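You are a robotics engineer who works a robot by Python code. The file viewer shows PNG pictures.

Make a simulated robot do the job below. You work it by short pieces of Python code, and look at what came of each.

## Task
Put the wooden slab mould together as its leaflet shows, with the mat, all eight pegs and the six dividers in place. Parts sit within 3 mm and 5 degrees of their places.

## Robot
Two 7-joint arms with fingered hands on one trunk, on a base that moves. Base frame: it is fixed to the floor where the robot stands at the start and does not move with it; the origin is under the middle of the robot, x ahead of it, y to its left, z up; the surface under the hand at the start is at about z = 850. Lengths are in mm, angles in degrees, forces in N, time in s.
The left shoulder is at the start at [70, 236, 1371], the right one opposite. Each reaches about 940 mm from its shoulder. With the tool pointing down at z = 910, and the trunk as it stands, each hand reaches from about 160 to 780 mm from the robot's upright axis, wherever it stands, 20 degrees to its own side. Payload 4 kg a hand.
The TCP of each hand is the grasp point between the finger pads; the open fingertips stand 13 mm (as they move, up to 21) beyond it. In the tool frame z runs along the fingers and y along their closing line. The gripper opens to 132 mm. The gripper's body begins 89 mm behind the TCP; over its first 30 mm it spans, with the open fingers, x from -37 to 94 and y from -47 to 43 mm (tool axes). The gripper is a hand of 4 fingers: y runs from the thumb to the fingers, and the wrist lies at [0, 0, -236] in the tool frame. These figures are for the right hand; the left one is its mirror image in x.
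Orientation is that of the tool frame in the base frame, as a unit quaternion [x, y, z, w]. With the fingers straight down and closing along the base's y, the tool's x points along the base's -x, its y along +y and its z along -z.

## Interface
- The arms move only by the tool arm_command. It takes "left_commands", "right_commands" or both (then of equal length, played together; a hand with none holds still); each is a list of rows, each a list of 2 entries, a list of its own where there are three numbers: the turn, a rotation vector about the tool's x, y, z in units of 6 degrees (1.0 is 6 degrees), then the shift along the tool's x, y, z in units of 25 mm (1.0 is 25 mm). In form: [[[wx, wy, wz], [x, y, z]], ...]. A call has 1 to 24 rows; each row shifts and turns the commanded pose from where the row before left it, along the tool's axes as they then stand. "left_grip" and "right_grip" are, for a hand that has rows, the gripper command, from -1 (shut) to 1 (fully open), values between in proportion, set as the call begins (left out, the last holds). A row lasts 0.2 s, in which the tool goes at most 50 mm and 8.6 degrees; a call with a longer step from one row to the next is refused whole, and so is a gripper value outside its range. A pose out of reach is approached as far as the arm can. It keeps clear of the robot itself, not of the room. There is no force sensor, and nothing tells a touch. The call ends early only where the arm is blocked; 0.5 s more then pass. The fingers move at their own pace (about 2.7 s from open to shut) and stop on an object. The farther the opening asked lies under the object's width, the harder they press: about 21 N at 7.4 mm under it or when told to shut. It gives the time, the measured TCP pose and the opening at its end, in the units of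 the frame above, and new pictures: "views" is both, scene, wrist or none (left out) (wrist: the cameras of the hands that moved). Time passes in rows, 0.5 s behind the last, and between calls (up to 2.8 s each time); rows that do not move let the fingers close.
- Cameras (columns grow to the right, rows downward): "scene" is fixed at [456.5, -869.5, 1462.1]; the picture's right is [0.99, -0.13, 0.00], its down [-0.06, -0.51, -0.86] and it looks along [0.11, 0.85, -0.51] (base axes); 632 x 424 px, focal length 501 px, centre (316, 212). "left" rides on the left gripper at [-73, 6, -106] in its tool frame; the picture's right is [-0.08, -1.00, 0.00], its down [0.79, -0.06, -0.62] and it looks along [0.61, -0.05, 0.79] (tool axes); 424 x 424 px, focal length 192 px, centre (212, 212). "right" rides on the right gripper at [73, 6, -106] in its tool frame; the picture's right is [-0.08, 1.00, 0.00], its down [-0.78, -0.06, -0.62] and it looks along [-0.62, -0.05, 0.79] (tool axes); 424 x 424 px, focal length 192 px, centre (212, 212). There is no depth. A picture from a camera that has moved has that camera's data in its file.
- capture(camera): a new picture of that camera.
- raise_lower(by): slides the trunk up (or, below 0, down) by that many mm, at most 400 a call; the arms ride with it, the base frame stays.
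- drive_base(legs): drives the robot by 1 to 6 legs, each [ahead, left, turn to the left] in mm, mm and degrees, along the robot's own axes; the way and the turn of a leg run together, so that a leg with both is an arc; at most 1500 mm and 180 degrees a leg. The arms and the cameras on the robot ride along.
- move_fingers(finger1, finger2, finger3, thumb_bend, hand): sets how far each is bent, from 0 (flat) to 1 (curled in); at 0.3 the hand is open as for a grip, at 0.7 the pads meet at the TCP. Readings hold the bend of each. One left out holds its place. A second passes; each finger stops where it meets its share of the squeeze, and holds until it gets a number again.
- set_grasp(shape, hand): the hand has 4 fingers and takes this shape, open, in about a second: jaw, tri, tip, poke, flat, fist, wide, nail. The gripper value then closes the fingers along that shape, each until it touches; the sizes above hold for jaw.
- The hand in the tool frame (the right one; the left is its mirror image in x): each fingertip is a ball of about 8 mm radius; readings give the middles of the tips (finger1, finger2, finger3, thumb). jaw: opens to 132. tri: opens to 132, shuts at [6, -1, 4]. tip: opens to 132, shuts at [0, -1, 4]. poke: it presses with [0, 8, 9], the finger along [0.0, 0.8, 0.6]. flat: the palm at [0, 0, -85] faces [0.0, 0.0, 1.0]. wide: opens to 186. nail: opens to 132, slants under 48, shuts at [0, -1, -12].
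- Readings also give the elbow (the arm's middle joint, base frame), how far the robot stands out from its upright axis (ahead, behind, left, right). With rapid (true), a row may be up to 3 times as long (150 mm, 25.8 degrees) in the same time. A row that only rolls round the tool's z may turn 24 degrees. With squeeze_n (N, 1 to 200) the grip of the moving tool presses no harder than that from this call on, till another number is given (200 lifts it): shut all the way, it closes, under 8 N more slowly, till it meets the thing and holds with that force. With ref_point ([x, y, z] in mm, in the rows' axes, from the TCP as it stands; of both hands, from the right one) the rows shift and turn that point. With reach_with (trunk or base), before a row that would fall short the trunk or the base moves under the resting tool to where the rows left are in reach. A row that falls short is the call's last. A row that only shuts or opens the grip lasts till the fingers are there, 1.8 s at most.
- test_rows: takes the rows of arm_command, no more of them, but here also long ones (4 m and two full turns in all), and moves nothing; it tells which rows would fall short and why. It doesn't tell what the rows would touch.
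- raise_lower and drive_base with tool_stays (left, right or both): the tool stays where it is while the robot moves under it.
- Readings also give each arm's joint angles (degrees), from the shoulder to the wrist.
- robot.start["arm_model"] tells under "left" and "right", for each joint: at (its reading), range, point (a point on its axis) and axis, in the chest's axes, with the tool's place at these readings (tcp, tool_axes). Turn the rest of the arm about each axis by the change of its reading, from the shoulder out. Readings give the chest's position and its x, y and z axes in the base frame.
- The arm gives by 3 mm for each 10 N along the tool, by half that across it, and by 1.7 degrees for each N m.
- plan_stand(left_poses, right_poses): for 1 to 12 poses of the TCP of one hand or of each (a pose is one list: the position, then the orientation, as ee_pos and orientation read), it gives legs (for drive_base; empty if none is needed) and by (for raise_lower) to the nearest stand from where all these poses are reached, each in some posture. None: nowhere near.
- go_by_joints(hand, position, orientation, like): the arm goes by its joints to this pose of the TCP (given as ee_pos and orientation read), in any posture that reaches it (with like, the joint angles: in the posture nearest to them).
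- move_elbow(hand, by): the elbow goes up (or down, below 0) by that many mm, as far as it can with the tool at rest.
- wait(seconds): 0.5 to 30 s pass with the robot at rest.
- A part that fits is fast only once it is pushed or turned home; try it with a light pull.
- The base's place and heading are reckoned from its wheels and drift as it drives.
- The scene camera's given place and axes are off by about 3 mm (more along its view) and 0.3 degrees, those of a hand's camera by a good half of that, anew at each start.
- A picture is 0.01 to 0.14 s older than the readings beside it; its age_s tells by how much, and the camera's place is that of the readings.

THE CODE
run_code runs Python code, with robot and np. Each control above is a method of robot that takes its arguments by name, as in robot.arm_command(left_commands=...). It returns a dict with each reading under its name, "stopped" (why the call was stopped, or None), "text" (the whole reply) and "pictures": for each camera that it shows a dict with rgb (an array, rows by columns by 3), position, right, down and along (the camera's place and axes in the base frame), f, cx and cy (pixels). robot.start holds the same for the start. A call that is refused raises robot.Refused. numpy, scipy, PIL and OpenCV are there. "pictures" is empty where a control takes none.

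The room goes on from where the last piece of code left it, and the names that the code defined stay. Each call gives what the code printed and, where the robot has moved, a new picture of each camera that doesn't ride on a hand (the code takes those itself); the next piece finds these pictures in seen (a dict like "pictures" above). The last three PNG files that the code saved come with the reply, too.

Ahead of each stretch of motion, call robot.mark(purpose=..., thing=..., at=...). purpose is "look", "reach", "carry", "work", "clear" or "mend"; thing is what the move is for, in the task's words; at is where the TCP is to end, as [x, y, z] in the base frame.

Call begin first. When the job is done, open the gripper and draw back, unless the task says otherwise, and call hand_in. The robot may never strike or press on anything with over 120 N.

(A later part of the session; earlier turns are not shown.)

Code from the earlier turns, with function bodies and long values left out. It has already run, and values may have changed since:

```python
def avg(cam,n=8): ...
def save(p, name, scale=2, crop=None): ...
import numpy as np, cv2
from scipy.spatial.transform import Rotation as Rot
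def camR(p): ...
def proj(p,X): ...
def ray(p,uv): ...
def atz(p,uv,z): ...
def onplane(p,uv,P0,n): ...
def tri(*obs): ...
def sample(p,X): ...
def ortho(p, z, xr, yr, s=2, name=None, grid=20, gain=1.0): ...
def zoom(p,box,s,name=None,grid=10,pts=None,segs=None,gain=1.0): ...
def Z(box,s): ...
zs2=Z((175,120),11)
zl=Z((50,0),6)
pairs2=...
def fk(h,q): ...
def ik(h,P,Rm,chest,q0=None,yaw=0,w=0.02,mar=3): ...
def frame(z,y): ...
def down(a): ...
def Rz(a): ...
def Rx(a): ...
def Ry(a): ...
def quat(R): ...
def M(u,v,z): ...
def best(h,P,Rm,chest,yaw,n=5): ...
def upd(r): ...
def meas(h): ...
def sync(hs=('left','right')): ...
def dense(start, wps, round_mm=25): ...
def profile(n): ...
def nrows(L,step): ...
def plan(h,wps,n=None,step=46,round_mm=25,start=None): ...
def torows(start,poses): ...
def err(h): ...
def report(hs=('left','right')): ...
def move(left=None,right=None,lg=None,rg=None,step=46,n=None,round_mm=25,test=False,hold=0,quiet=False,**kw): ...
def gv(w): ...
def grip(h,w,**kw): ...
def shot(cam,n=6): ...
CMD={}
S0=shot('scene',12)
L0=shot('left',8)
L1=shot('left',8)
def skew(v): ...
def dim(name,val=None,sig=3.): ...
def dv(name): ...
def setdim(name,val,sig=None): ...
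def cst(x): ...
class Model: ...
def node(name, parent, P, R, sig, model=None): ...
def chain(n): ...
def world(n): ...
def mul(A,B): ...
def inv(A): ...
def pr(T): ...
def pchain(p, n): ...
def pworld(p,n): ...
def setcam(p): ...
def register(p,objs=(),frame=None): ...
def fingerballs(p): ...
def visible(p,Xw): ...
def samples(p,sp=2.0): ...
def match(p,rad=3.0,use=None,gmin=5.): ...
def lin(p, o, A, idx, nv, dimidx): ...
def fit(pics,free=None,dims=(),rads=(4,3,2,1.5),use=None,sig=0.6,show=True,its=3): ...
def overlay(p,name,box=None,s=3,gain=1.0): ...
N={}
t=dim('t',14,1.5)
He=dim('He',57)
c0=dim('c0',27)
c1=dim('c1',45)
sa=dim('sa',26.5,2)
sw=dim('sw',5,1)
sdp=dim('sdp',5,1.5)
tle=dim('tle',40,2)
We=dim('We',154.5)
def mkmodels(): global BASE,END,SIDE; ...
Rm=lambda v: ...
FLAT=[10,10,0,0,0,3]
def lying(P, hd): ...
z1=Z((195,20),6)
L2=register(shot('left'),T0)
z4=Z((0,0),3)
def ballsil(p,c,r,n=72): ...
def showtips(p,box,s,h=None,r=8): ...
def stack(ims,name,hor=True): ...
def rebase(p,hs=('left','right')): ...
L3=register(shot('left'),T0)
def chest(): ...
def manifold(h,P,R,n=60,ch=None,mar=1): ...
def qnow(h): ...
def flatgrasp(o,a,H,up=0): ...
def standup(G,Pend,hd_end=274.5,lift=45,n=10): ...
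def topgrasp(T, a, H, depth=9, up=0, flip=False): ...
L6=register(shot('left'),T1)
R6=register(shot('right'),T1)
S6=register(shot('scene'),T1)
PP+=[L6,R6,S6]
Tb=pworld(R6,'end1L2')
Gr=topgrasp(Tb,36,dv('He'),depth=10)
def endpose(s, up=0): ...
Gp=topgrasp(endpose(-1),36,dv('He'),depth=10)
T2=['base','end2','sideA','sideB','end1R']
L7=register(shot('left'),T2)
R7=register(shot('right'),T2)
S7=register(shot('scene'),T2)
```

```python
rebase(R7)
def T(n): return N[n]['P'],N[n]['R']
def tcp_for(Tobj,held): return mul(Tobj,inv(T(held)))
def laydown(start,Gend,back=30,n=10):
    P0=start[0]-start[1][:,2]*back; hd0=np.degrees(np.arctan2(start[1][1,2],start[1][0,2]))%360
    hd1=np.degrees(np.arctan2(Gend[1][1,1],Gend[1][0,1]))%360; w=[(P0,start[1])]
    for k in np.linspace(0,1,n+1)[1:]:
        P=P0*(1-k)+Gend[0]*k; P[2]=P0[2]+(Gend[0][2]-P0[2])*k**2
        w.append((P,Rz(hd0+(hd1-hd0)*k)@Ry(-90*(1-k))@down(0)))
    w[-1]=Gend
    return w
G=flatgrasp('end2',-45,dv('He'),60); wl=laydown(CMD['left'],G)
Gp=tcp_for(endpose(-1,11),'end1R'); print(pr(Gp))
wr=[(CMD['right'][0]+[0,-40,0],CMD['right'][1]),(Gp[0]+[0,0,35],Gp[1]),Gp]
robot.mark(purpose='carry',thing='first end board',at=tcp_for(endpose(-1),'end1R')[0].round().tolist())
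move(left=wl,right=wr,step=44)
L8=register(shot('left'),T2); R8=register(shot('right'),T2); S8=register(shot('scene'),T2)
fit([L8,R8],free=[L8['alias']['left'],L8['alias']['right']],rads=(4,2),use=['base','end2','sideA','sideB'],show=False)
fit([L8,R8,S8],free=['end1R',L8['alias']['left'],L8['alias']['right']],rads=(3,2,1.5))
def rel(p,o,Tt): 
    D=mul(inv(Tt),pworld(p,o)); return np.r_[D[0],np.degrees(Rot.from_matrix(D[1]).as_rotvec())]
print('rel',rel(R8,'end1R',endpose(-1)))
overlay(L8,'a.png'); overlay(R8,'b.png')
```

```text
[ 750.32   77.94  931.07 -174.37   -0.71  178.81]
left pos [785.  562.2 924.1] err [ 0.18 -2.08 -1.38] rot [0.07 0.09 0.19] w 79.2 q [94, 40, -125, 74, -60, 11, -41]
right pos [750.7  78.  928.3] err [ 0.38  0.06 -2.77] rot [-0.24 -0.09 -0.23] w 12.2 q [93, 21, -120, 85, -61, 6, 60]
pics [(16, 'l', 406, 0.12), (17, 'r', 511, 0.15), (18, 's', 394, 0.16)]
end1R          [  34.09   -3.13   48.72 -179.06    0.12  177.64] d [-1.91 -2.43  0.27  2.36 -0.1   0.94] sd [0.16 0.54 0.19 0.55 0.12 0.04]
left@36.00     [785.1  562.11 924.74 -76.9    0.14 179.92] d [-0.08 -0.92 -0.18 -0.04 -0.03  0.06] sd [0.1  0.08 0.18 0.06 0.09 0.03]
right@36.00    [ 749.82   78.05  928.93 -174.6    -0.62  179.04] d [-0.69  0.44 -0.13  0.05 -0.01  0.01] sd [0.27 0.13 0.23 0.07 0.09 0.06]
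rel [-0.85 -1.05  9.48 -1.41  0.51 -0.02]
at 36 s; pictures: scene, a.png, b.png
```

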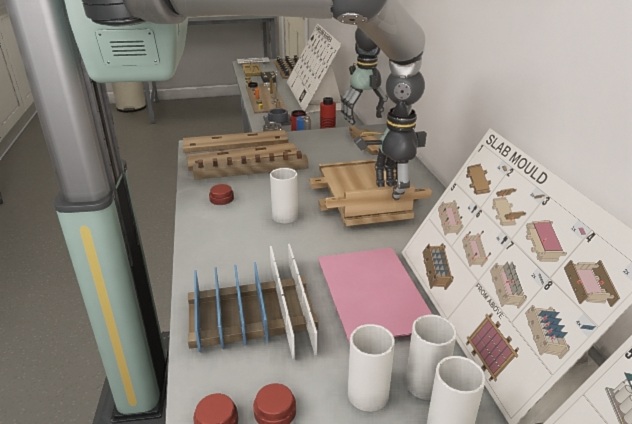

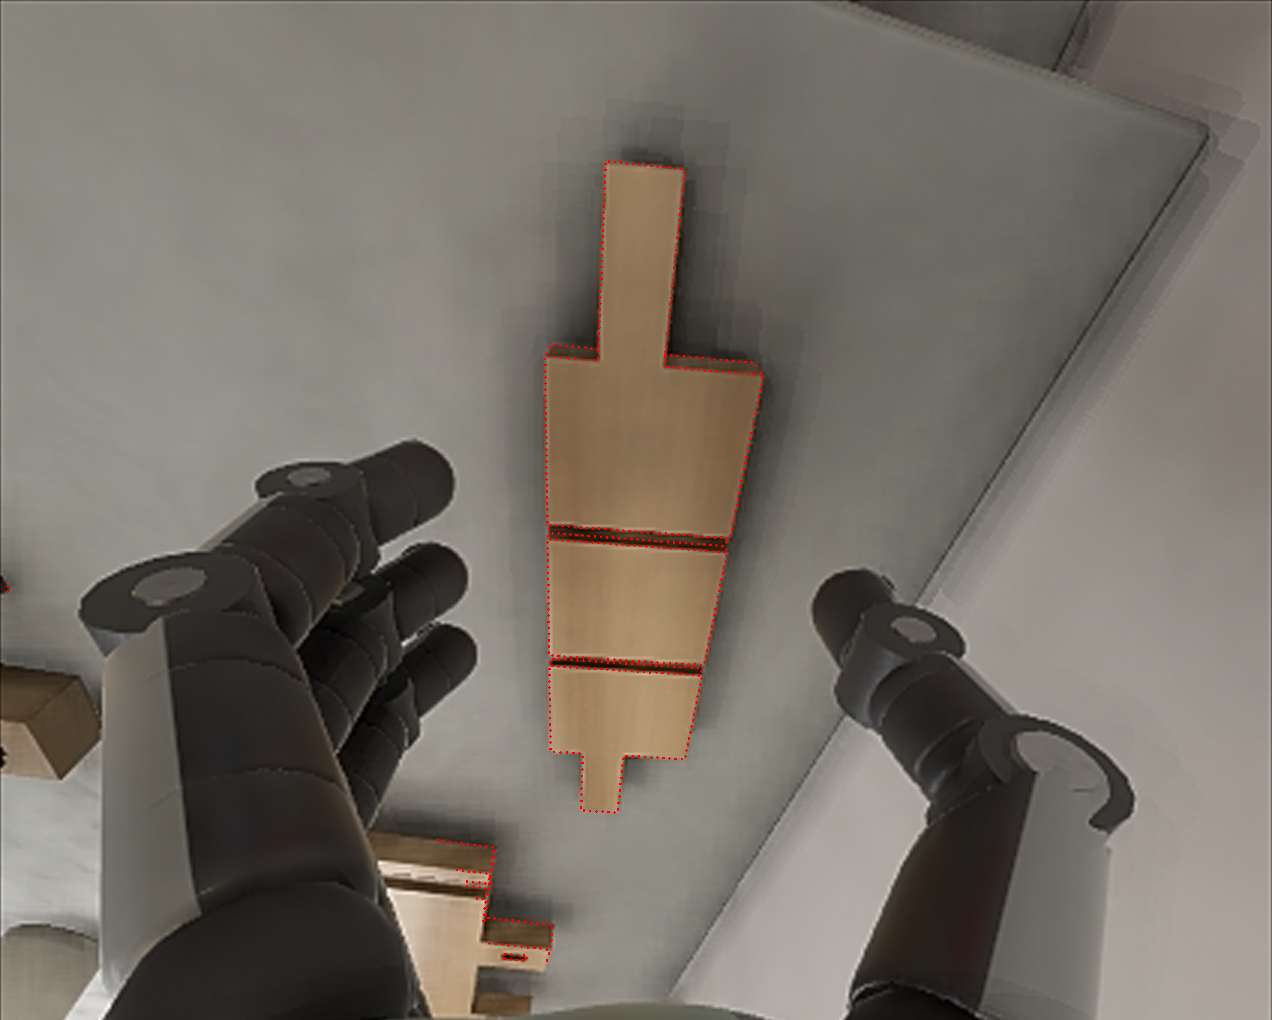

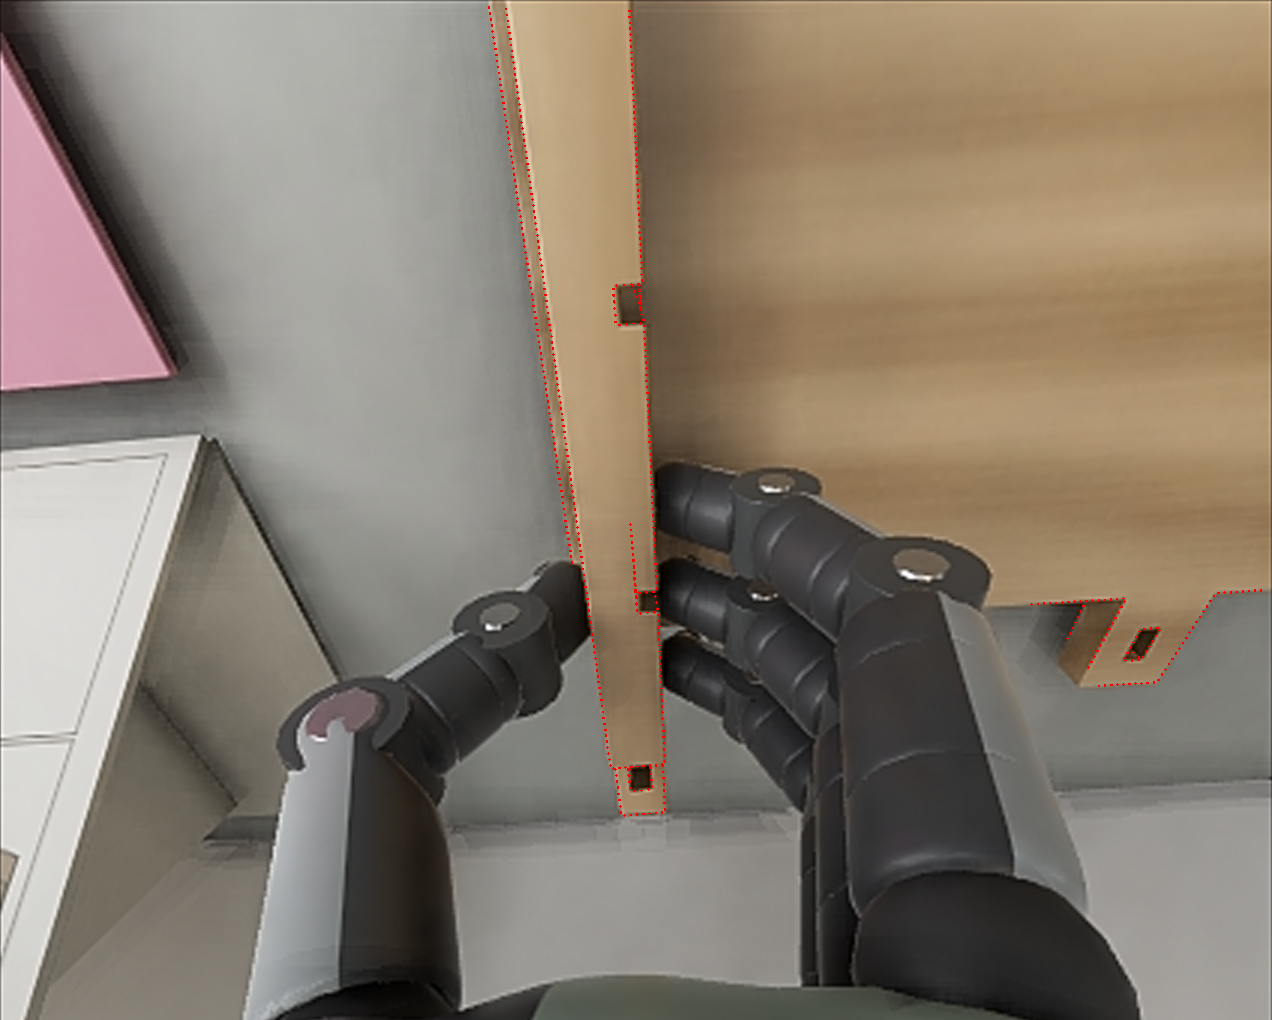

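```python
PP+=[L7,R7,S7,L8,R8,S8]
for p in PP: p.pop('pts',None)
fit(PP,dims='all',rads=(1.5,1.5),show='obj'); print(N['table']['P'],N['cam_left']['P'],N['cam_right']['P'])
print('rel',rel(R8,'end1R',endpose(-1)))
rebase(R8)
Ga=tcp_for(endpose(-1,8.5),'end1R'); Gb=tcp_for(endpose(-1,-1.5),'end1R')
move(right=[Ga],n=2,quiet=True)
move(right=[Gb],n=4)
R9=register(shot('right'),T2); S9=register(shot('scene'),T2)
node('end1R2','right',*T('end1R'),[1,.7,1,.5,1,1],END); R9['objs']=S9['objs']=['base','end2','sideA','sideB','end1R2']
fit([R9,S9],free=['end1R2',R9['alias']['right']],rads=(3,2,1.5))
print('rel',rel(R9,'end1R2',endpose(-1)),'hand-cmd',pworld(R9,'right')[0]-CMD['right'][0])
overlay(R9,'a.png'); overlay(S9,'b.png',(300,150,440,235),10)
```

```text
pics [(0, 's', 512, 0.12), (2, 'l', 681, 0.1), (1, 'r', 459, 0.15), (5, 'l', 793, 0.12), (4, 'r', 723, 0.11), (6, 'l', 1232, 0.12), (7, 'l', 1153, 0.14), (8, 'l', 1222, 0.13), (9, 'l', 1076, 0.13), (10, 'l', 741, 0.13), (11, 'r', 694, 0.09), (12, 's', 535, 0.12), (13, 'l', 681, 0.16), (14, 'r', 692, 0.13), (15, 's', 524, 0.12), (16, 'l', 405, 0.12), (17, 'r', 509, 0.13), (18, 's', 388, 0.16)]
base           [706.38 201.33   0.     4.5    0.    -0.  ] d [-1.12  0.91  0.   -0.    0.   -0.02] sd [0.47 0.6  0.   0.   0.   0.06]
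end1           [659.57 510.39   7.   -86.69   0.    90.  ] d [-1.32  3.02  0.    0.    0.   -0.07] sd [0.38 0.38 0.   0.   0.   0.06]
end2           [823.93 527.24   7.   -77.14  -0.    90.  ] d [-0.31  2.95 -0.    0.   -0.   -0.04] sd [0.48 0.41 0.   0.   0.   0.06]
sideA          [387.11 618.79   7.     5.03   0.    90.  ] d [-2.85  4.12 -0.    0.    0.   -0.01] sd [0.5  0.48 0.   0.   0.   0.06]
sideB          [407.27 502.23   7.     9.03  -0.    90.  ] d [-2.73  3.18  0.    0.   -0.   -0.04] sd [0.47 0.46 0.   0.   0.   0.08]
end1L          [ 43.99 -29.2    7.29   0.11   0.08 -89.77] d [-0.28  0.07  0.07  0.15 -0.05 -0.02] sd [0.37 0.4  0.52 0.18 0.08 0.06]
end1L2         [ 43.98 -29.68   8.1   -0.02  -0.23 -89.26] d [-0.2  -0.36  1.13  0.52 -0.29 -0.08] sd [0.36 0.4  0.52 0.18 0.07 0.06]
end1R          [  33.88   -1.8    49.44 -178.97    0.53  178.86] d [-2.12 -1.1   1.    1.15 -0.52  1.03] sd [0.51 0.64 0.59 0.21 0.08 0.07]
W=157.68(0.23) t=14.38(0.04) tb=14.34(0.07) Lb=291.49(0.40) zt=26.27(0.12) Li=239.77(0.35) gw=16.18(0.11) gd=6.01(0.15) vt=54.96(0.09) tw=29.71(0.10) tl=40.76(0.11) h0=13.85(0.17) h1=28.54(0.16) hw=6.85(0.15) He=58.48(0.09) c0=26.86(0.05) c1=44.52(0.07) sa=26.97(0.05) sw=5.19(0.07) sdp=3.74(0.08) tle=41.02(0.07) We=157.49(0.22) Ls=314.05(0.48) Hs=79.37(0.12) ba=55.02(0.14) bw=31.65(0.22) b0=10.78(0.11) b1=27.48(0.12) ea=128.03(0.21) ew=16.97(0.08) e0=46.96(0.09) e1=66.81(0.13)
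[ -0.     0.   850.83] [ -72.97    7.19 -105.14] [  75.27    6.91 -107.23]
rel [-0.5   0.11  8.97 -0.22  0.15 -0.16]
right pos [748.9  78.2 919.3] err [-1.6   0.34  0.56] rot [ 0.25 -0.09 -0.15] w 12.3 q [92, 21, -120, 84, -60, 6, 59]
pics [(19, 'r', 513, 0.12), (20, 's', 422, 0.17)]
end1R2         [  34.01   -2.06   49.12 -179.05    0.45  178.57] d [ 0.13 -0.26 -0.32  0.28  0.08 -0.07] sd [0.14 0.33 0.18 0.33 0.1  0.03]
right@37.60    [ 750.08   78.05  920.7  -174.62   -0.44  178.61] d [ 0.6   0.49  0.12  0.02 -0.01 -0.03] sd [0.27 0.12 0.22 0.07 0.09 0.06]
rel [-0.47  0.26  0.72 -0.05  0.01 -0.08] hand-cmd [-0.42  0.2   1.95]
at 38 s; pictures: scene, a.png, b.png
```

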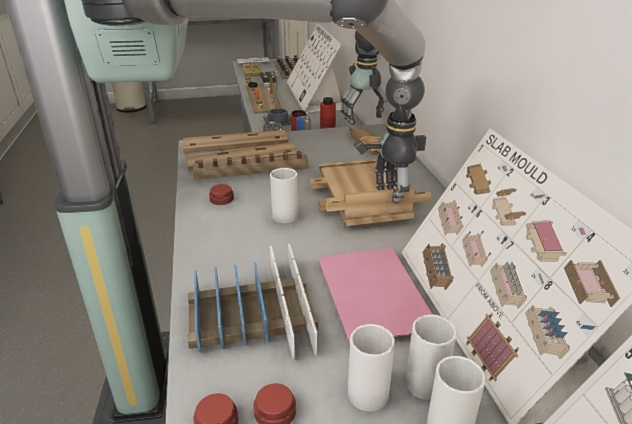

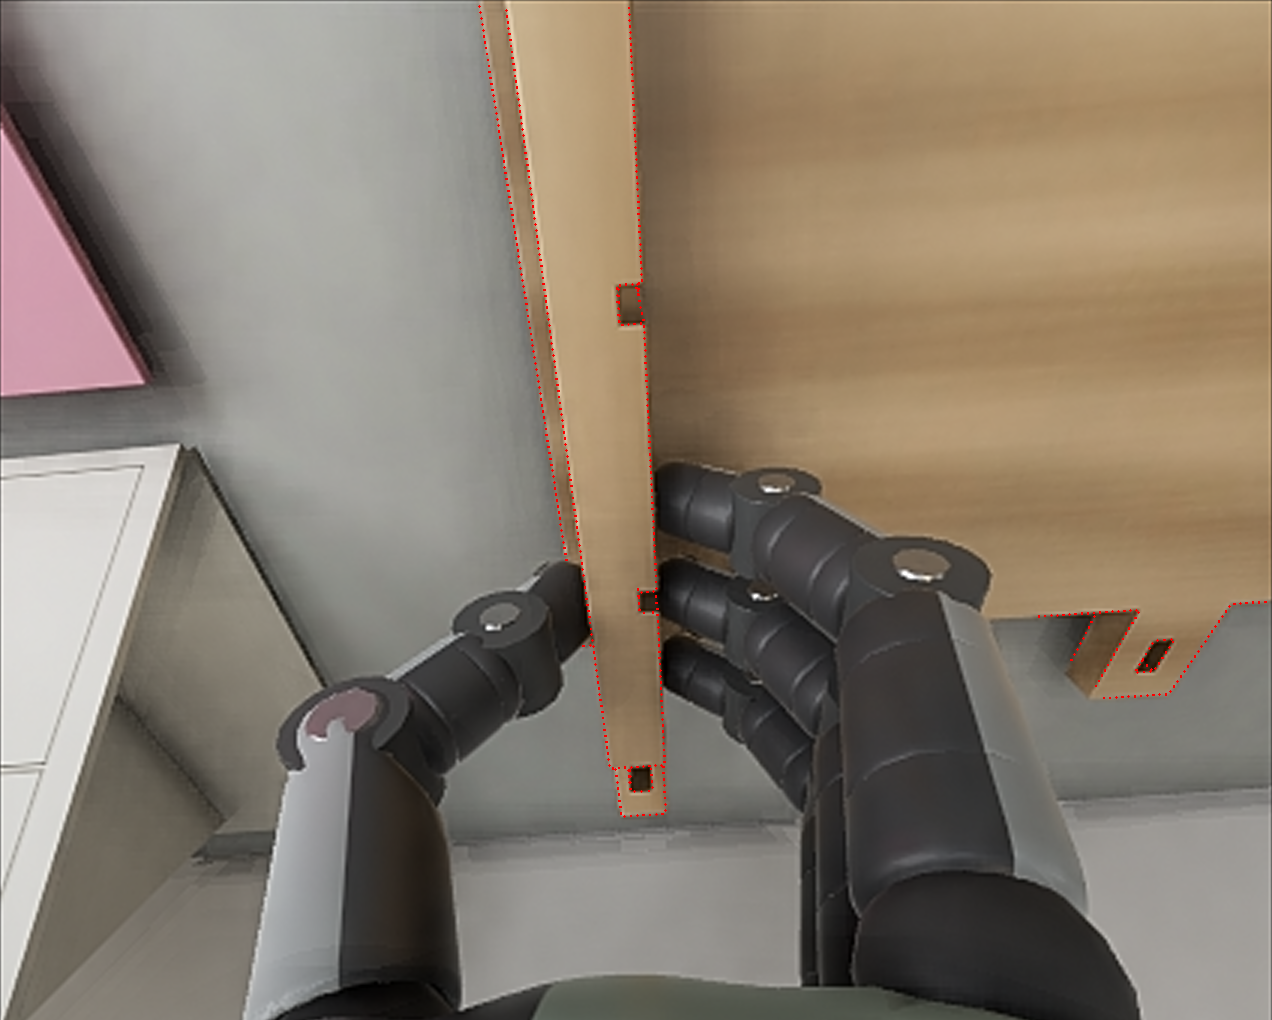

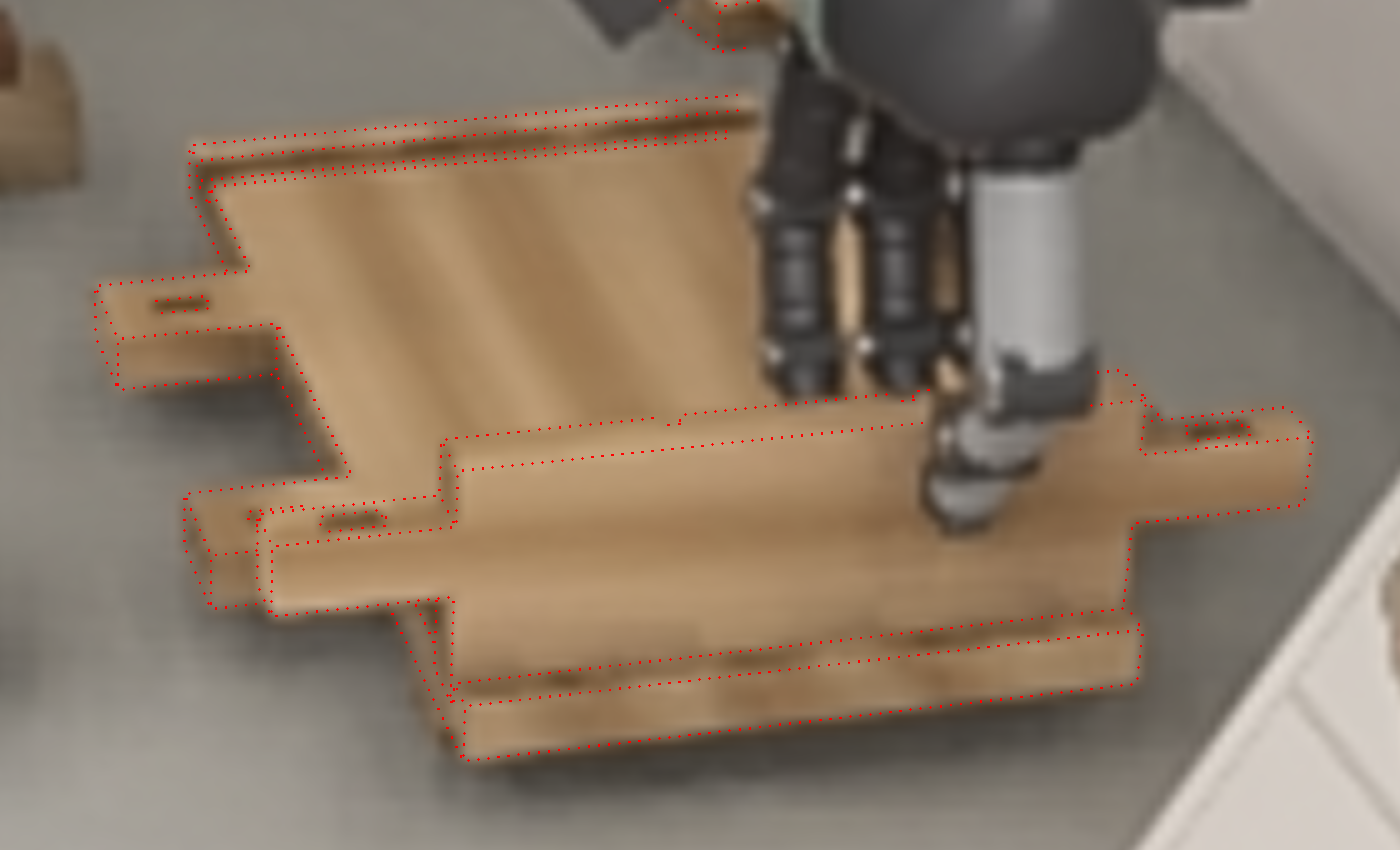

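```python
setdim('gd',5.4,0.3)
node('endR','base',*mul(inv(world('base')),pworld(R9,'end1R2')),[1,1,.3,1,.2,.5],END)
rebase(L8,['left'])
G=flatgrasp('end2',-45,dv('He'))
robot.mark(purpose='reach',thing='second end board',at=G[0].round().tolist())
Pr,Rr=CMD['right']
move(left=[G],right=[(Pr+[0,0,1.5],Rr)],rg=gv(42),step=22)
grip('left',40)
T3=['base','endR','end2','sideA','sideB']
L10=register(shot('left'),T3); R10=register(shot('right'),T3); S10=register(shot('scene'),T3)
fit([L10,R10,S10],free=['endR',L10['alias']['left'],L10['alias']['right']],rads=(3,2,1.5))
node('end2L','left',*mul(inv(pworld(L10,'left')),world('end2')),[3,3,3,3,3,3],END)
T4=['base','endR','sideA','sideB','end2L']; L10['objs']=T4
fit([L10],free=['end2L'],rads=(4,2,1.5),use=['end2L'])
stack([overlay(L10,None,(100,30,360,330),3),overlay(R10,None,(100,0,424,300),3)],'a.png')
```

```text
left pos [783.9 566.5 867.2] err [-1.02  2.    1.77] rot [-0.14 -0.18  0.13] w 79.2 q [87, 38, -125, 68, -54, 10, -43]
right pos [749.4  77.7 919.8] err [-1.1  -0.16 -0.44] rot [ 0.13  0.02 -0.14] w 42.2 q [92, 21, -120, 84, -60, 6, 59]
left pos [783.9 566.5 867.1] err [-1.02  2.    1.67] rot [-0.14 -0.18  0.13] w 53.2 q [87, 38, -125, 68, -54, 10, -43]
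  tips [[-22.6, 34.1, 5.0], [0.1, 32.8, 5.2], [22.8, 34.2, 5.0], [1.0, -36.5, 2.2]]
pics [(21, 'l', 479, 0.15), (22, 'r', 496, 0.12), (23, 's', 405, 0.18)]
endR           [  -0.51 -127.91   20.96   -0.12    0.03    0.1 ] d [-0.04 -0.19 -0.02  0.15  0.02 -0.03] sd [0.22 0.43 0.18 0.44 0.1  0.06]
left@40.80     [ 784.35  566.99  866.87  -77.31   -0.05 -179.9 ] d [ 0.79  0.3   0.17  0.07  0.04 -0.28] sd [0.03 0.04 0.09 0.06 0.09 0.03]
right@40.80    [ 750.51   77.72  921.07 -174.64   -0.52  178.64] d [ 0.45 -0.36  0.9   0.07 -0.03 -0.01] sd [0.22 0.1  0.2  0.06 0.09 0.05]
pics [(21, 'l', 480, 0.15)]
end2L          [ 47.46 -29.91   9.08  -0.19   0.   -89.98] d [-0.01 -0.04 -0.05  0.13  0.05 -0.03] sd [0.04 0.05 0.13 0.21 0.07 0.03]
at 41 s; pictures: scene, a.png
```

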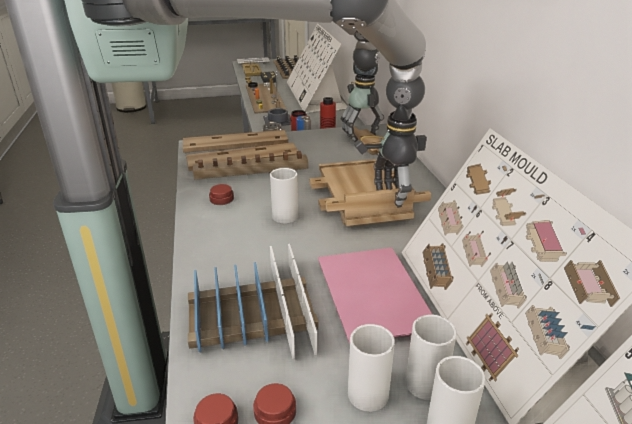

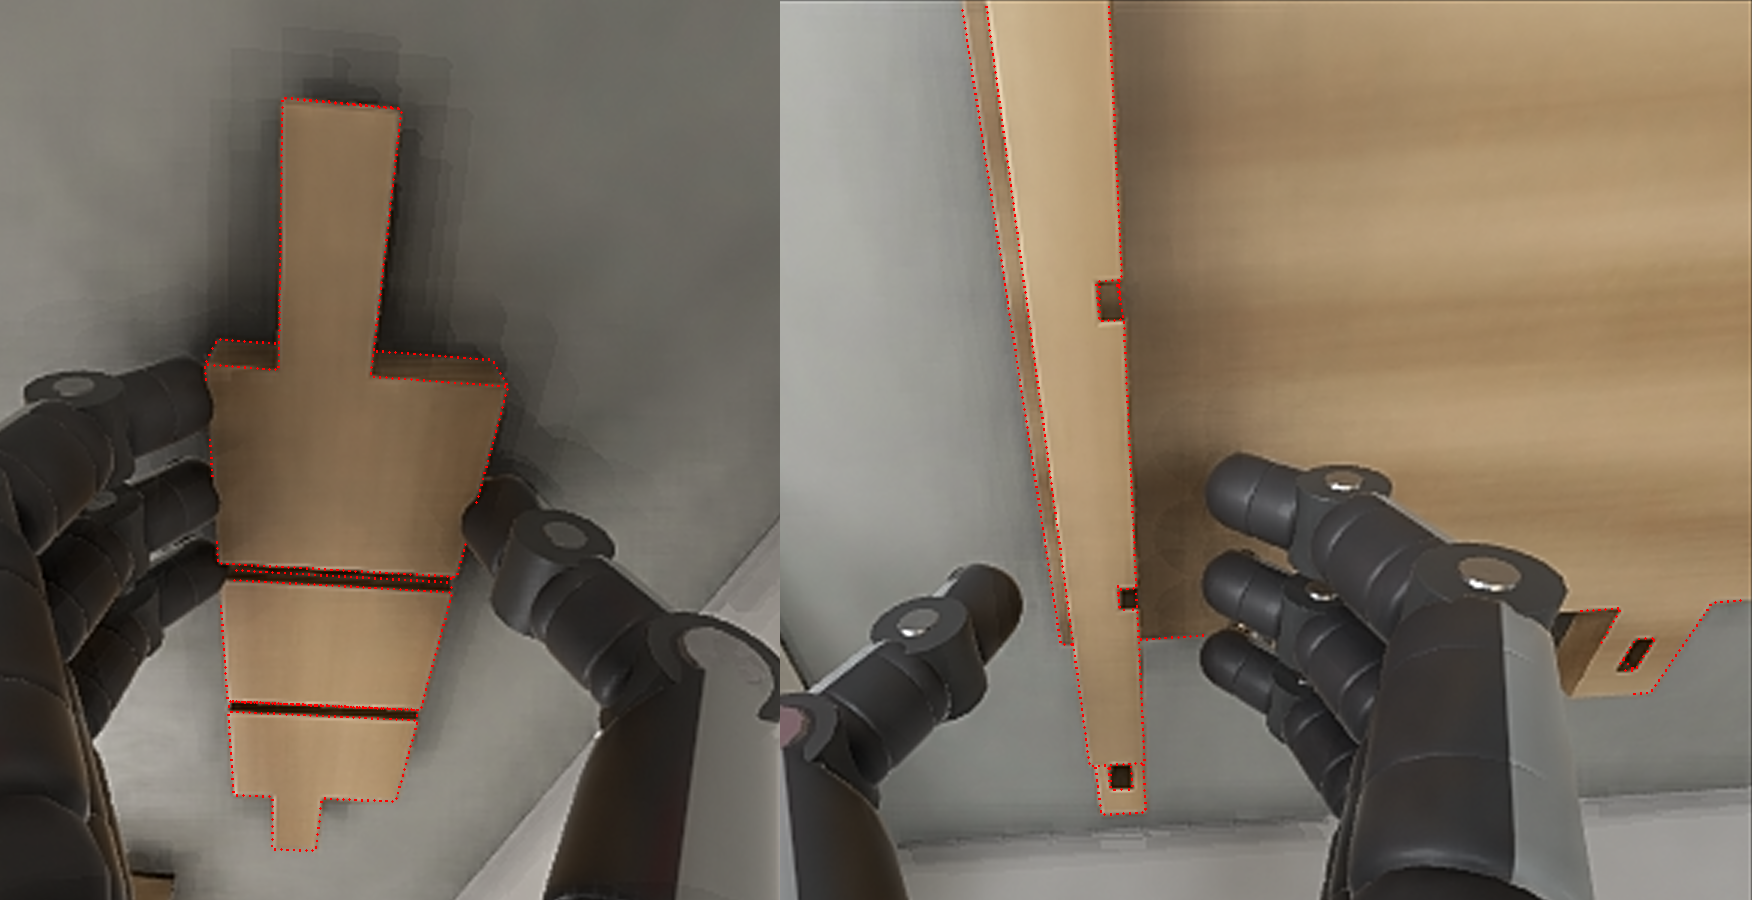

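```python
PP+=[L10,R10]
rebase(L10); rebase(R10,['right'])
HP=[575,340,1000]
w=standup(CMD['left'],HP)
Tb=mul(w[-1],T('end2L')); Gr=topgrasp(Tb,34,dv('He'),up=45); print(pr(Gr))
Pr,Rr=CMD['right']
robot.mark(purpose='carry',thing='second end board',at=HP)
move(left=w,right=[(Pr+[0,0,60],Rr),(Gr[0]+[5,-60,40],Gr[1]),(Gr[0]+[0,0,30],Gr[1]),Gr],step=42)
node('end2L2','left',*T('end2L'),[3,3,3,4,4,4],END); T5=['base','endR','sideA','sideB','end2L2']
L11=register(shot('left'),T5); R11=register(shot('right'),T5); S11=register(shot('scene'),T5)
def hands(p): return [p['alias']['left'],p['alias']['right']]
fit([L11,R11],free=hands(L11),rads=(4,2),use=['base','endR'],show=False)
fit([L11,R11,S11],free=['end2L2']+hands(L11),rads=(4,3,2,1.5))
stack([overlay(L11,None,(100,30,400,330),3),overlay(R11,None,(0,0,300,300),3)],'a.png')
```

```text
[ 657.19  338.02 1064.46 -175.5    -0.19  179.98]
left pos [ 576.1  340.3 1001.4] err [1.1 0.3 1.4] rot [-0.08 -0.08  0.12] w 52.9 q [26, 68, -73, 103, -5, 53, 37]
right pos [ 656.9  335.9 1063.5] err [-0.29 -2.12 -0.96] rot [0.32 0.16 0.2 ] w 42.2 q [107, -11, -109, 82, -70, 19, 90]
pics [(24, 'l', 775, 0.14), (25, 'r', 648, 0.14), (26, 's', 499, 0.16)]
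end2L2         [ 47.31 -30.59  10.36  -0.46  -0.8  -89.76] d [-0.16 -0.69  1.27  0.21 -0.81 -0.27] sd [0.08 0.05 0.15 0.2  0.06 0.03]
left@46.10     [ 575.95  339.92 1001.09    4.51    0.03   89.83] d [-0.72 -0.6   0.26 -0.09  0.03 -0.08] sd [0.18 0.17 0.17 0.05 0.05 0.05]
right@46.10    [ 655.77  335.58 1065.09 -175.28   -0.4   179.71] d [-0.54  0.11  0.97 -0.01  0.02  0.  ] sd [0.23 0.19 0.26 0.05 0.05 0.04]
at 46 s; pictures: scene, a.png
```

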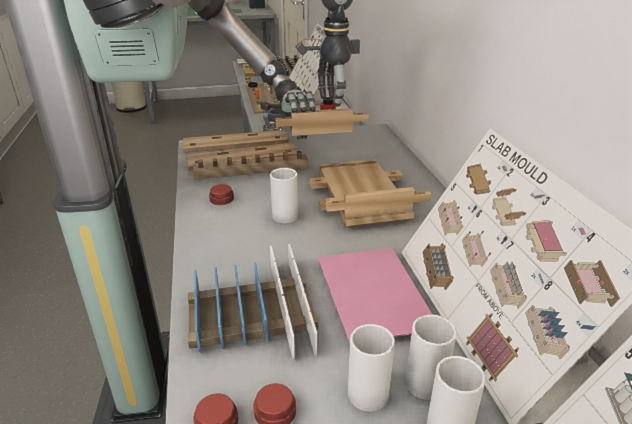

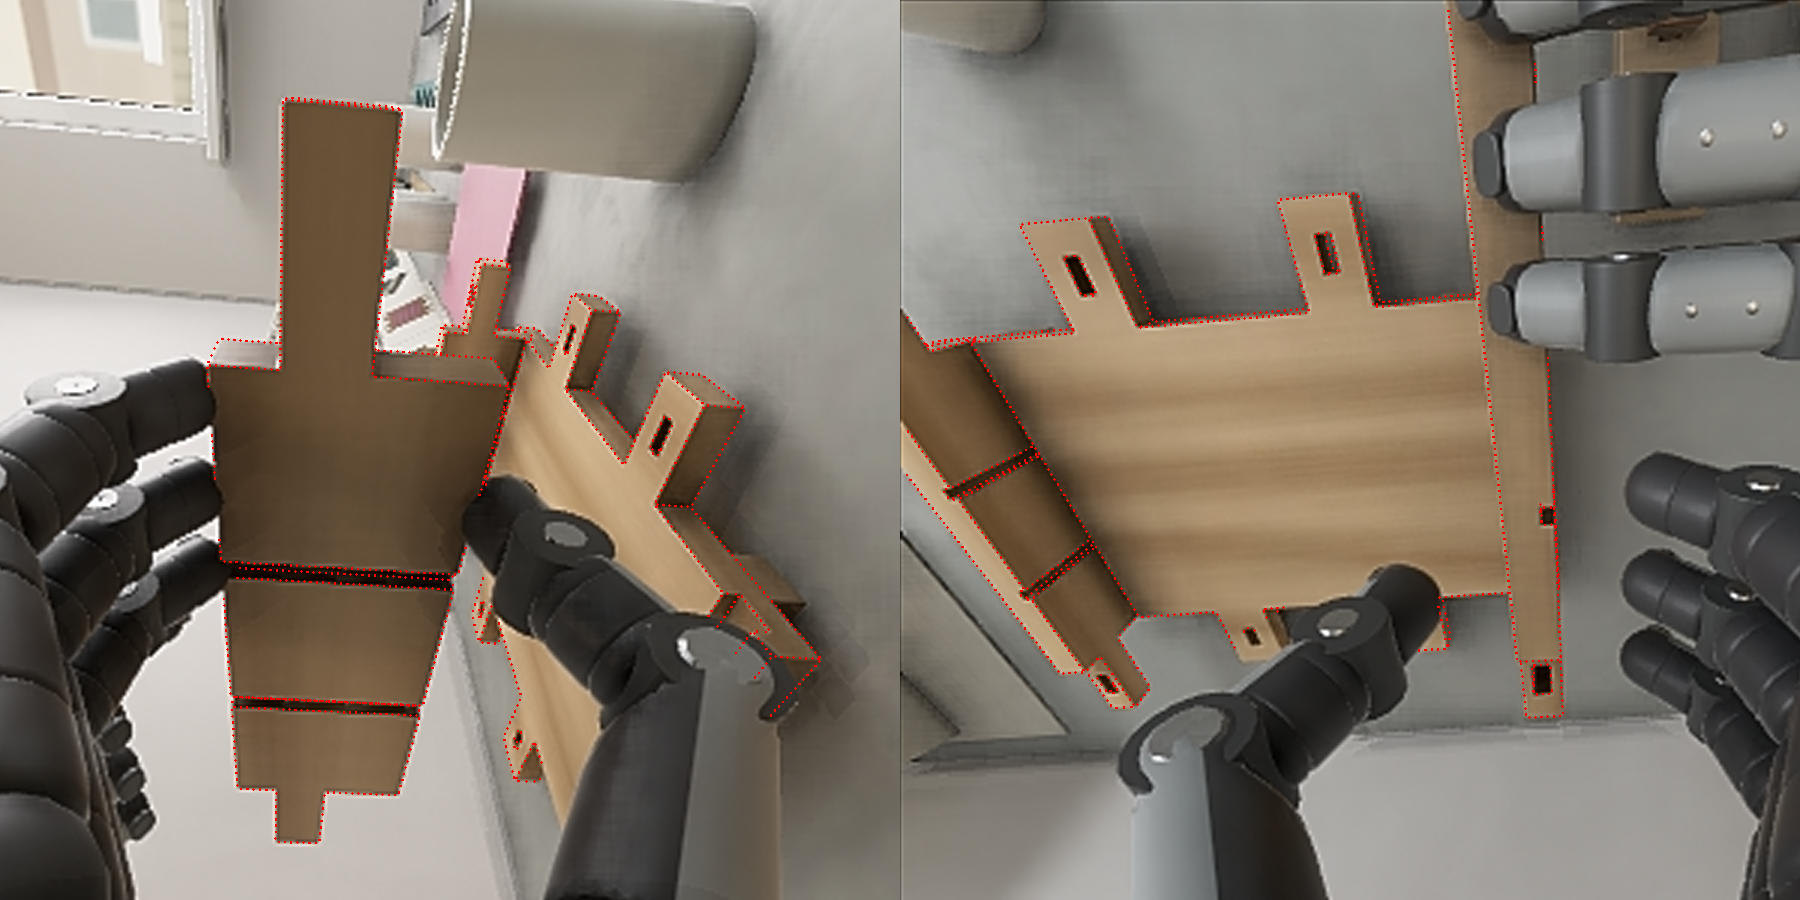

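```python
src=open('lib4.py').read().replace("c=max(0.35,rad/4)","c=rad/2 if rad>=3 else max(0.35,rad/4)")
src=src.replace("lo=B[:,0]+0.03; hi=B[:,1]-0.03","lo=B[:,0]+0.004; hi=B[:,1]-0.004").replace("FBULGE=15","FBULGE=20").replace("if L<104 else 9","if L<104 else 10")
open('lib4.py','w').write(src); exec(src)
PP+=[L11,R11]
def topgrasp(T_,a,H,depth=9,up=0,flip=False):
    s=-1 if flip else 1
    return mul(T_,(np.array([a,1.3*s,H-depth+up]),frame([0,0,-1],[0,s,0])))
rebase(R11); Tb=pworld(R11,'end2L2'); Gr=topgrasp(Tb,35,dv('He'),depth=10)
robot.mark(purpose='reach',thing='second end board',at=Gr[0].round().tolist())
move(right=[Gr],step=25)
grip('right',0)
robot.mark(purpose='clear',thing='second end board',at=CMD['left'][0].round().tolist())
grip('left',84)
T6=['base','endR','sideA','sideB','end2R']
node('end2R','right',*mul(inv(Gr),Tb),[3,3,3,4,4,4],END)
L12=register(shot('left'),T6); R12=register(shot('right'),T6); S12=register(shot('scene'),T6)
fit([L12,R12],free=hands(L12),rads=(4,2),use=['base','endR'],show=False)
fit([L12,R12,S12],free=['end2R']+hands(L12),rads=(6,5,4,3,2,1.5))
stack([overlay(L12,None,(100,30,400,330),3),overlay(R12,None,(0,0,300,300),3)],'a.png')
```

```text
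right pos [ 661.2  339.1 1018.4] err [ 2.03  2.34 -0.29] rot [-0.27  0.08  0.31] w 42.2 q [103, -14, -114, 78, -66, 18, 89]
right pos [ 660.9  339.3 1018.6] err [ 1.73  2.54 -0.09] rot [-0.27  0.08  0.2 ] w 11.2 q [103, -14, -114, 78, -66, 18, 89]
  tips [[22.7, 10.0, 5.4], [-0.1, 8.8, 4.5], [-24.2, 9.1, 5.0], [0.7, -19.3, 2.5]]
left pos [ 576.1  340.2 1001.7] err [0.15 0.28 0.61] rot [-0.07 -0.1   0.11] w 82.2 q [26, 68, -73, 103, -5, 53, 37]
  tips [[-23.4, 49.6, 5.1], [0.3, 50.2, 4.5], [22.8, 49.5, 6.0], [-0.2, -50.7, 3.9]]
pics [(27, 'l', 710, 0.13), (28, 'r', 622, 0.13), (29, 's', 492, 0.15)]
end2R          [  36.32   -3.89   48.34 -179.83    0.68  179.19] d [ 1.32 -2.59 -0.14  0.81 -0.68  0.18] sd [0.18 0.2  0.21 0.2  0.06 0.05]
left@50.30     [ 575.94  339.84 1001.27    4.54   -0.06   89.79] d [-0.77 -0.63  0.21 -0.03 -0.01 -0.04] sd [0.17 0.19 0.18 0.05 0.05 0.05]
right@50.30    [ 660.89  338.73 1017.97 -176.14   -0.53 -179.79] d [ 0.57 -0.52 -0.31  0.05 -0.06 -0.04] sd [0.17 0.14 0.21 0.05 0.05 0.03]
at 50 s; pictures: scene, a.png
```

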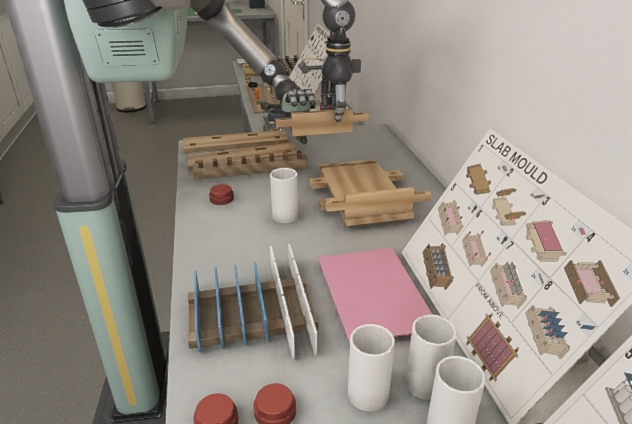

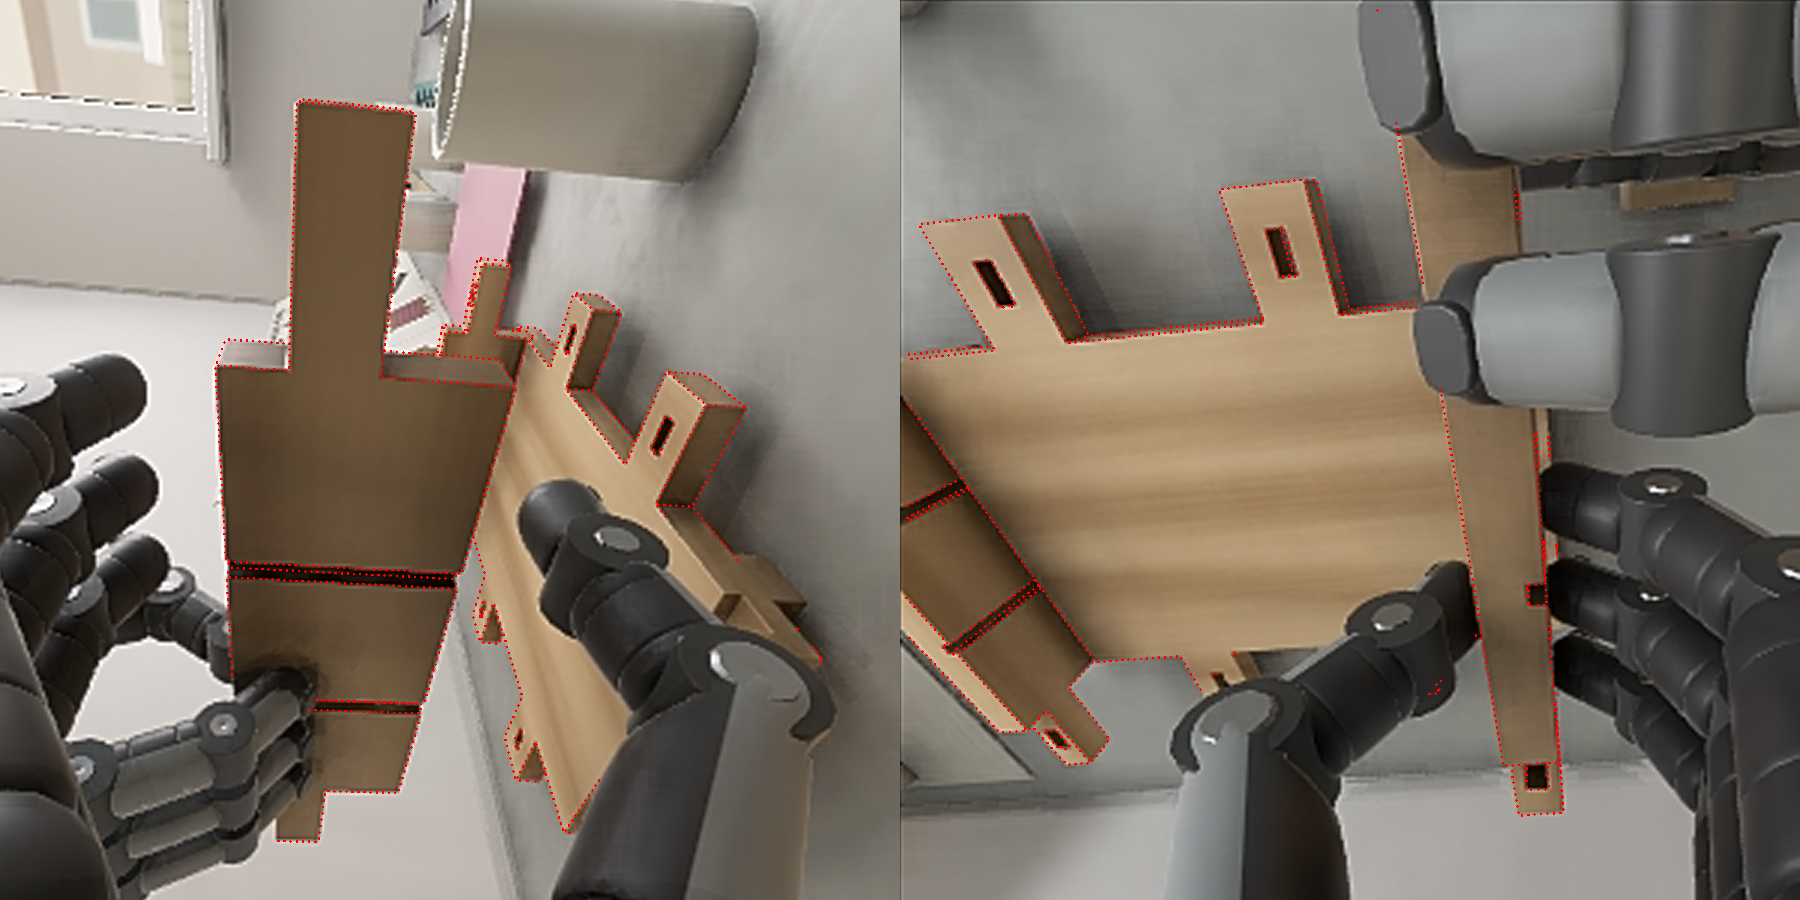

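```python
def intool(p,uv,x):
    h=p['cam']; P,R=T('cam_'+h); d=R@np.array([(uv[0]-212)/191.5,(uv[1]-212)/191.5,1]); return P+d*(x-P[0])/d[0]
for nm,p,sg,s,fj,tj in [('132',L1,-1,2.5,[(183,397),(140,489)],[(837,530),(850,620)]),('80',L2,-1,3,[(310,477),(170,585)],[(910,628),(1035,752)]),('40',L3,-1,3,[(412,477),(255,570)],[(832,621),(985,728)]),('12',R7,1,3,[(770,487),(920,566)],[(497,617),(342,713)])]:
    print(nm,'finger',[intool(p,np.array(u)/s,sg*(23+9.3))[1:] for u in fj],'tip',p['st'][p['cam']+'_fingertips'][0][1:],'thumb',[intool(p,np.array(u)/s,sg*10.8)[1:] for u in tj],p['st'][p['cam']+'_fingertips'][3][1:])
# peg holder and pegs
HLn=dim('HLn',300,10); HWd=dim('HWd',35,4); HH=dim('HH',32,4); ph=dim('ph',17,3); px_=dim('px',13,1.5); py_=dim('py',18,1.5); psx=dim('psx',12,1.5); psy=dim('psy',5,1); psl=dim('psl',22,5)
HOLDER=Model([[(-HLn/2,HLn/2),(-HWd/2,HWd/2),(0,HH)]])
PEG=Model([[(-px_/2,px_/2),(-py_/2,py_/2),(0,ph)],[(-psx/2,psx/2),(-psy/2,psy/2),(-psl,0)]])
for nm,X in (('holder far',tri((L1,z1(871,540)),(L0,(234.5,0)))),): pass
print(atz(L1,z1(871,540),884),atz(L1,z1(993,537),884),atz(L1,z1(825,524),851),atz(L0,zl(1066,1000),884),atz(L0,zl(1169,998),884))
print([tri((S0,pairs2['peg%d'%i][0]),(L0,pairs2['peg%d'%i][1]))[0] for i in (1,6)])
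zoom(L6,(340,60,424,240),7,'a.png',gain=1.5)
```

```text
132 finger [array([ 69.28, -19.06]), array([ 58.4, -49.2])] tip [73.6, 4.9] thumb [array([-68.54, -18.37]), array([-56.41, -46.3 ])] [-76.3, 3.7]
80 finger [array([ 56.44, -16.88]), array([ 58.41, -48.82])] tip [48.1, 6.5] thumb [array([-50.21, -17.72]), array([-57.95, -47.77])] [-49.4, 4.9]
40 finger [array([ 41.2 , -14.02]), array([ 50.97, -44.55])] tip [26.6, 4.6] thumb [array([-35.19, -17.06]), array([-52.37, -43.31])] [-27.5, 2.2]
12 finger [array([ 27.09, -12.67]), array([ 41.83, -40.95])] tip [12.1, 5.4] thumb [array([-25.38, -15.98]), array([-46.62, -40.46])] [-15.7, 3.1]
[589.03 412.27 884.  ] [592.53 378.92 884.  ] [587.83 407.84 851.  ] [283.2 381.3 884. ] [286.58 347.37 884.  ]
[array([303.96, 365.63, 895.9 ]), array([492.33, 382.  , 896.51])]
at 50 s; pictures: a.png
```

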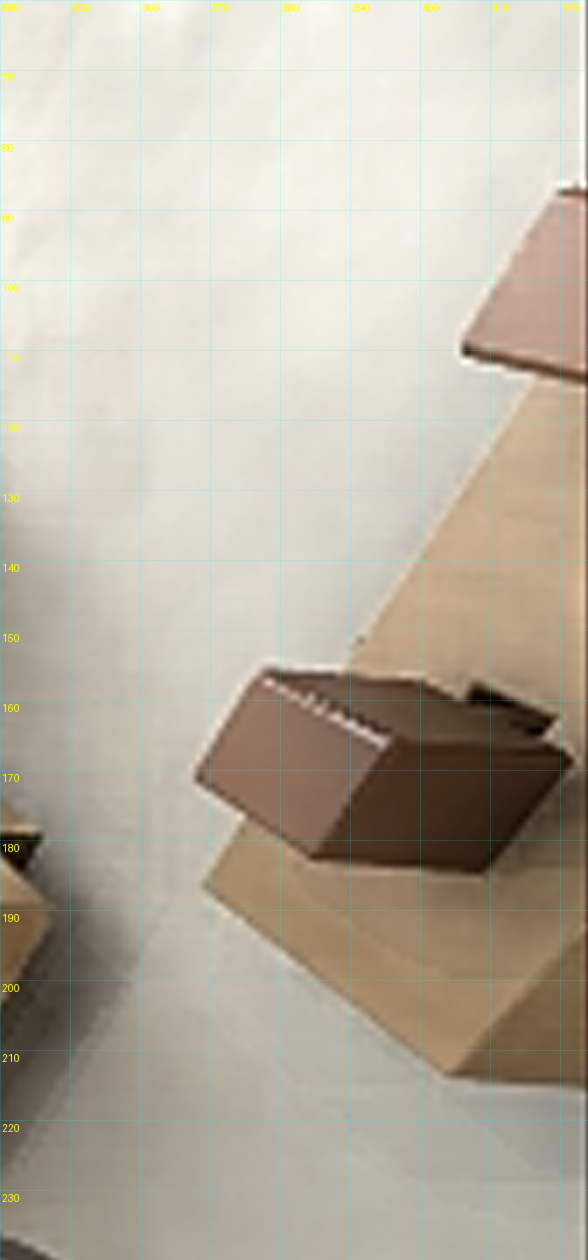

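```python
setdim('HH',28); setdim('HLn',307); setdim('HWd',34)
HOLDER.build(); PEG.build()
node('holder','table',[437.5,379,0],Rz(5.2),FLAT,HOLDER)
for i in range(8): node('peg%d'%i,'holder',[(i-3.5)*37.85,0,28],np.eye(3),[1.5,1.5,1.5,2,2,4],PEG)
PEGS=['peg%d'%i for i in range(8)]
OCC=np.array([[509,125,z,33] for z in (875,900,925,950)],float)
HP_=[S0,L0,L1,L2,L3,L6,L7]
for p in PP: 
    if 'holder' not in p['objs']: p['objs']=list(p['objs'])+['holder']+PEGS
z5=Z((340,60),7)
L1['pts']=[('holder',(HLn/2,HWd/2,HH),z1(871,540)),('holder',(HLn/2,-HWd/2,HH),z1(993,537)),('holder',(HLn/2,HWd/2,0),z1(825,524))]
L0['pts']=[('holder',(-HLn/2,HWd/2,HH),zl(1066,1000)),('holder',(-HLn/2,-HWd/2,HH),zl(1169,998))]+[('peg%d'%i,(0,0,ph),pairs2['peg%d'%(i+1)][1]) for i in range(6)]
S0['pts']=[('holder',(-HLn/2,-HWd/2,0),zs2(212,657))]+[('peg%d'%i,(0,0,ph),pairs2['peg%d'%(i+1)][0]) for i in range(6)]
L6['pts']=[('holder',(HLn/2,-HWd/2,HH),z5(203,886)),('holder',(HLn/2,HWd/2,HH),z5(445,1072)),('peg7',(-px_/2,-py_/2,ph),z5(265,670)),('peg7',(px_/2,-py_/2,ph),z5(195,776)),('peg7',(px_/2,py_/2,ph),z5(310,858)),('peg7',(-px_/2,py_/2,ph),z5(392,742)),('peg7',(px_/2,py_/2,0),z5(484,872)),('peg7',(-px_/2,py_/2,0),z5(574,760))]
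fit(HP_,free=['holder']+PEGS,dims=['HLn','HWd','HH','ph','px','py'],rads=(0,),its=5,show=False)
fit(HP_,free=['holder']+PEGS,dims=['HLn','HWd','HH','ph','px','py'],rads=(3,2,1.5),use=['holder']+PEGS)
stack([overlay(L0,None,(215,0,275,175),6),overlay(L1,None,(280,95,370,245),7),overlay(L6,None,(340,60,424,240),6)],'a.png')
```

```text
pics [(0, 's', 173, 0.23), (2, 'l', 189, 0.2), (5, 'l', 287, 0.1), (6, 'l', 80, 0.15), (7, 'l', 32, 0.17), (10, 'l', 197, 0.14), (13, 'l', 180, 0.14)]
holder         [435.6  376.85  -0.     4.93   0.     0.  ] d [-1.9  -2.15 -0.    0.    0.   -0.27] sd [0.19 0.11 0.   0.   0.   0.05]
peg0           [-132.78   -0.02   28.1     0.22    0.1    -0.06] d [-0.31 -0.02  0.1  -0.06  0.1   0.22] sd [0.61 0.67 0.79 1.82 1.73 2.91]
peg1           [-94.7   -0.11  28.16  -0.24  -0.32   0.19] d [-0.07 -0.11  0.16  0.19 -0.32 -0.24] sd [0.56 0.63 0.8  1.83 1.7  2.93]
peg2           [-56.81  -0.05  28.    -0.82  -0.12   0.16] d [-0.04 -0.05 -0.    0.16 -0.12 -0.82] sd [0.62 0.69 0.92 1.86 1.83 3.1 ]
peg3           [-19.35  -0.13  27.95   0.01  -0.39   0.09] d [-0.42 -0.13 -0.05  0.09 -0.39  0.01] sd [0.57 0.67 0.93 1.87 1.79 2.62]
peg4           [18.85  0.14 27.94 -0.98 -0.37  0.08] d [-0.08  0.14 -0.06  0.07 -0.37 -0.98] sd [0.51 0.57 0.67 1.71 1.63 2.25]
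peg5           [56.95  0.19 28.43 -0.13  0.73  0.13] d [ 0.18  0.19  0.43  0.13  0.73 -0.13] sd [0.42 0.51 0.61 1.68 1.43 1.72]
peg6           [94.97  0.37 28.26 -0.3   0.07 -0.06] d [ 0.34  0.37  0.26 -0.06  0.07 -0.3 ] sd [0.38 0.62 0.53 1.59 1.28 0.95]
peg7           [132.77   0.04  27.65   0.51   0.46   1.14] d [ 0.3   0.04 -0.35  1.14  0.47  0.51] sd [0.22 0.3  0.32 0.73 0.43 0.45]
HLn=309.42(0.39) HWd=35.28(0.11) HH=27.07(0.14) ph=16.32(0.24) px=11.37(0.08) py=16.74(0.24)
at 50 s; pictures: a.png
```

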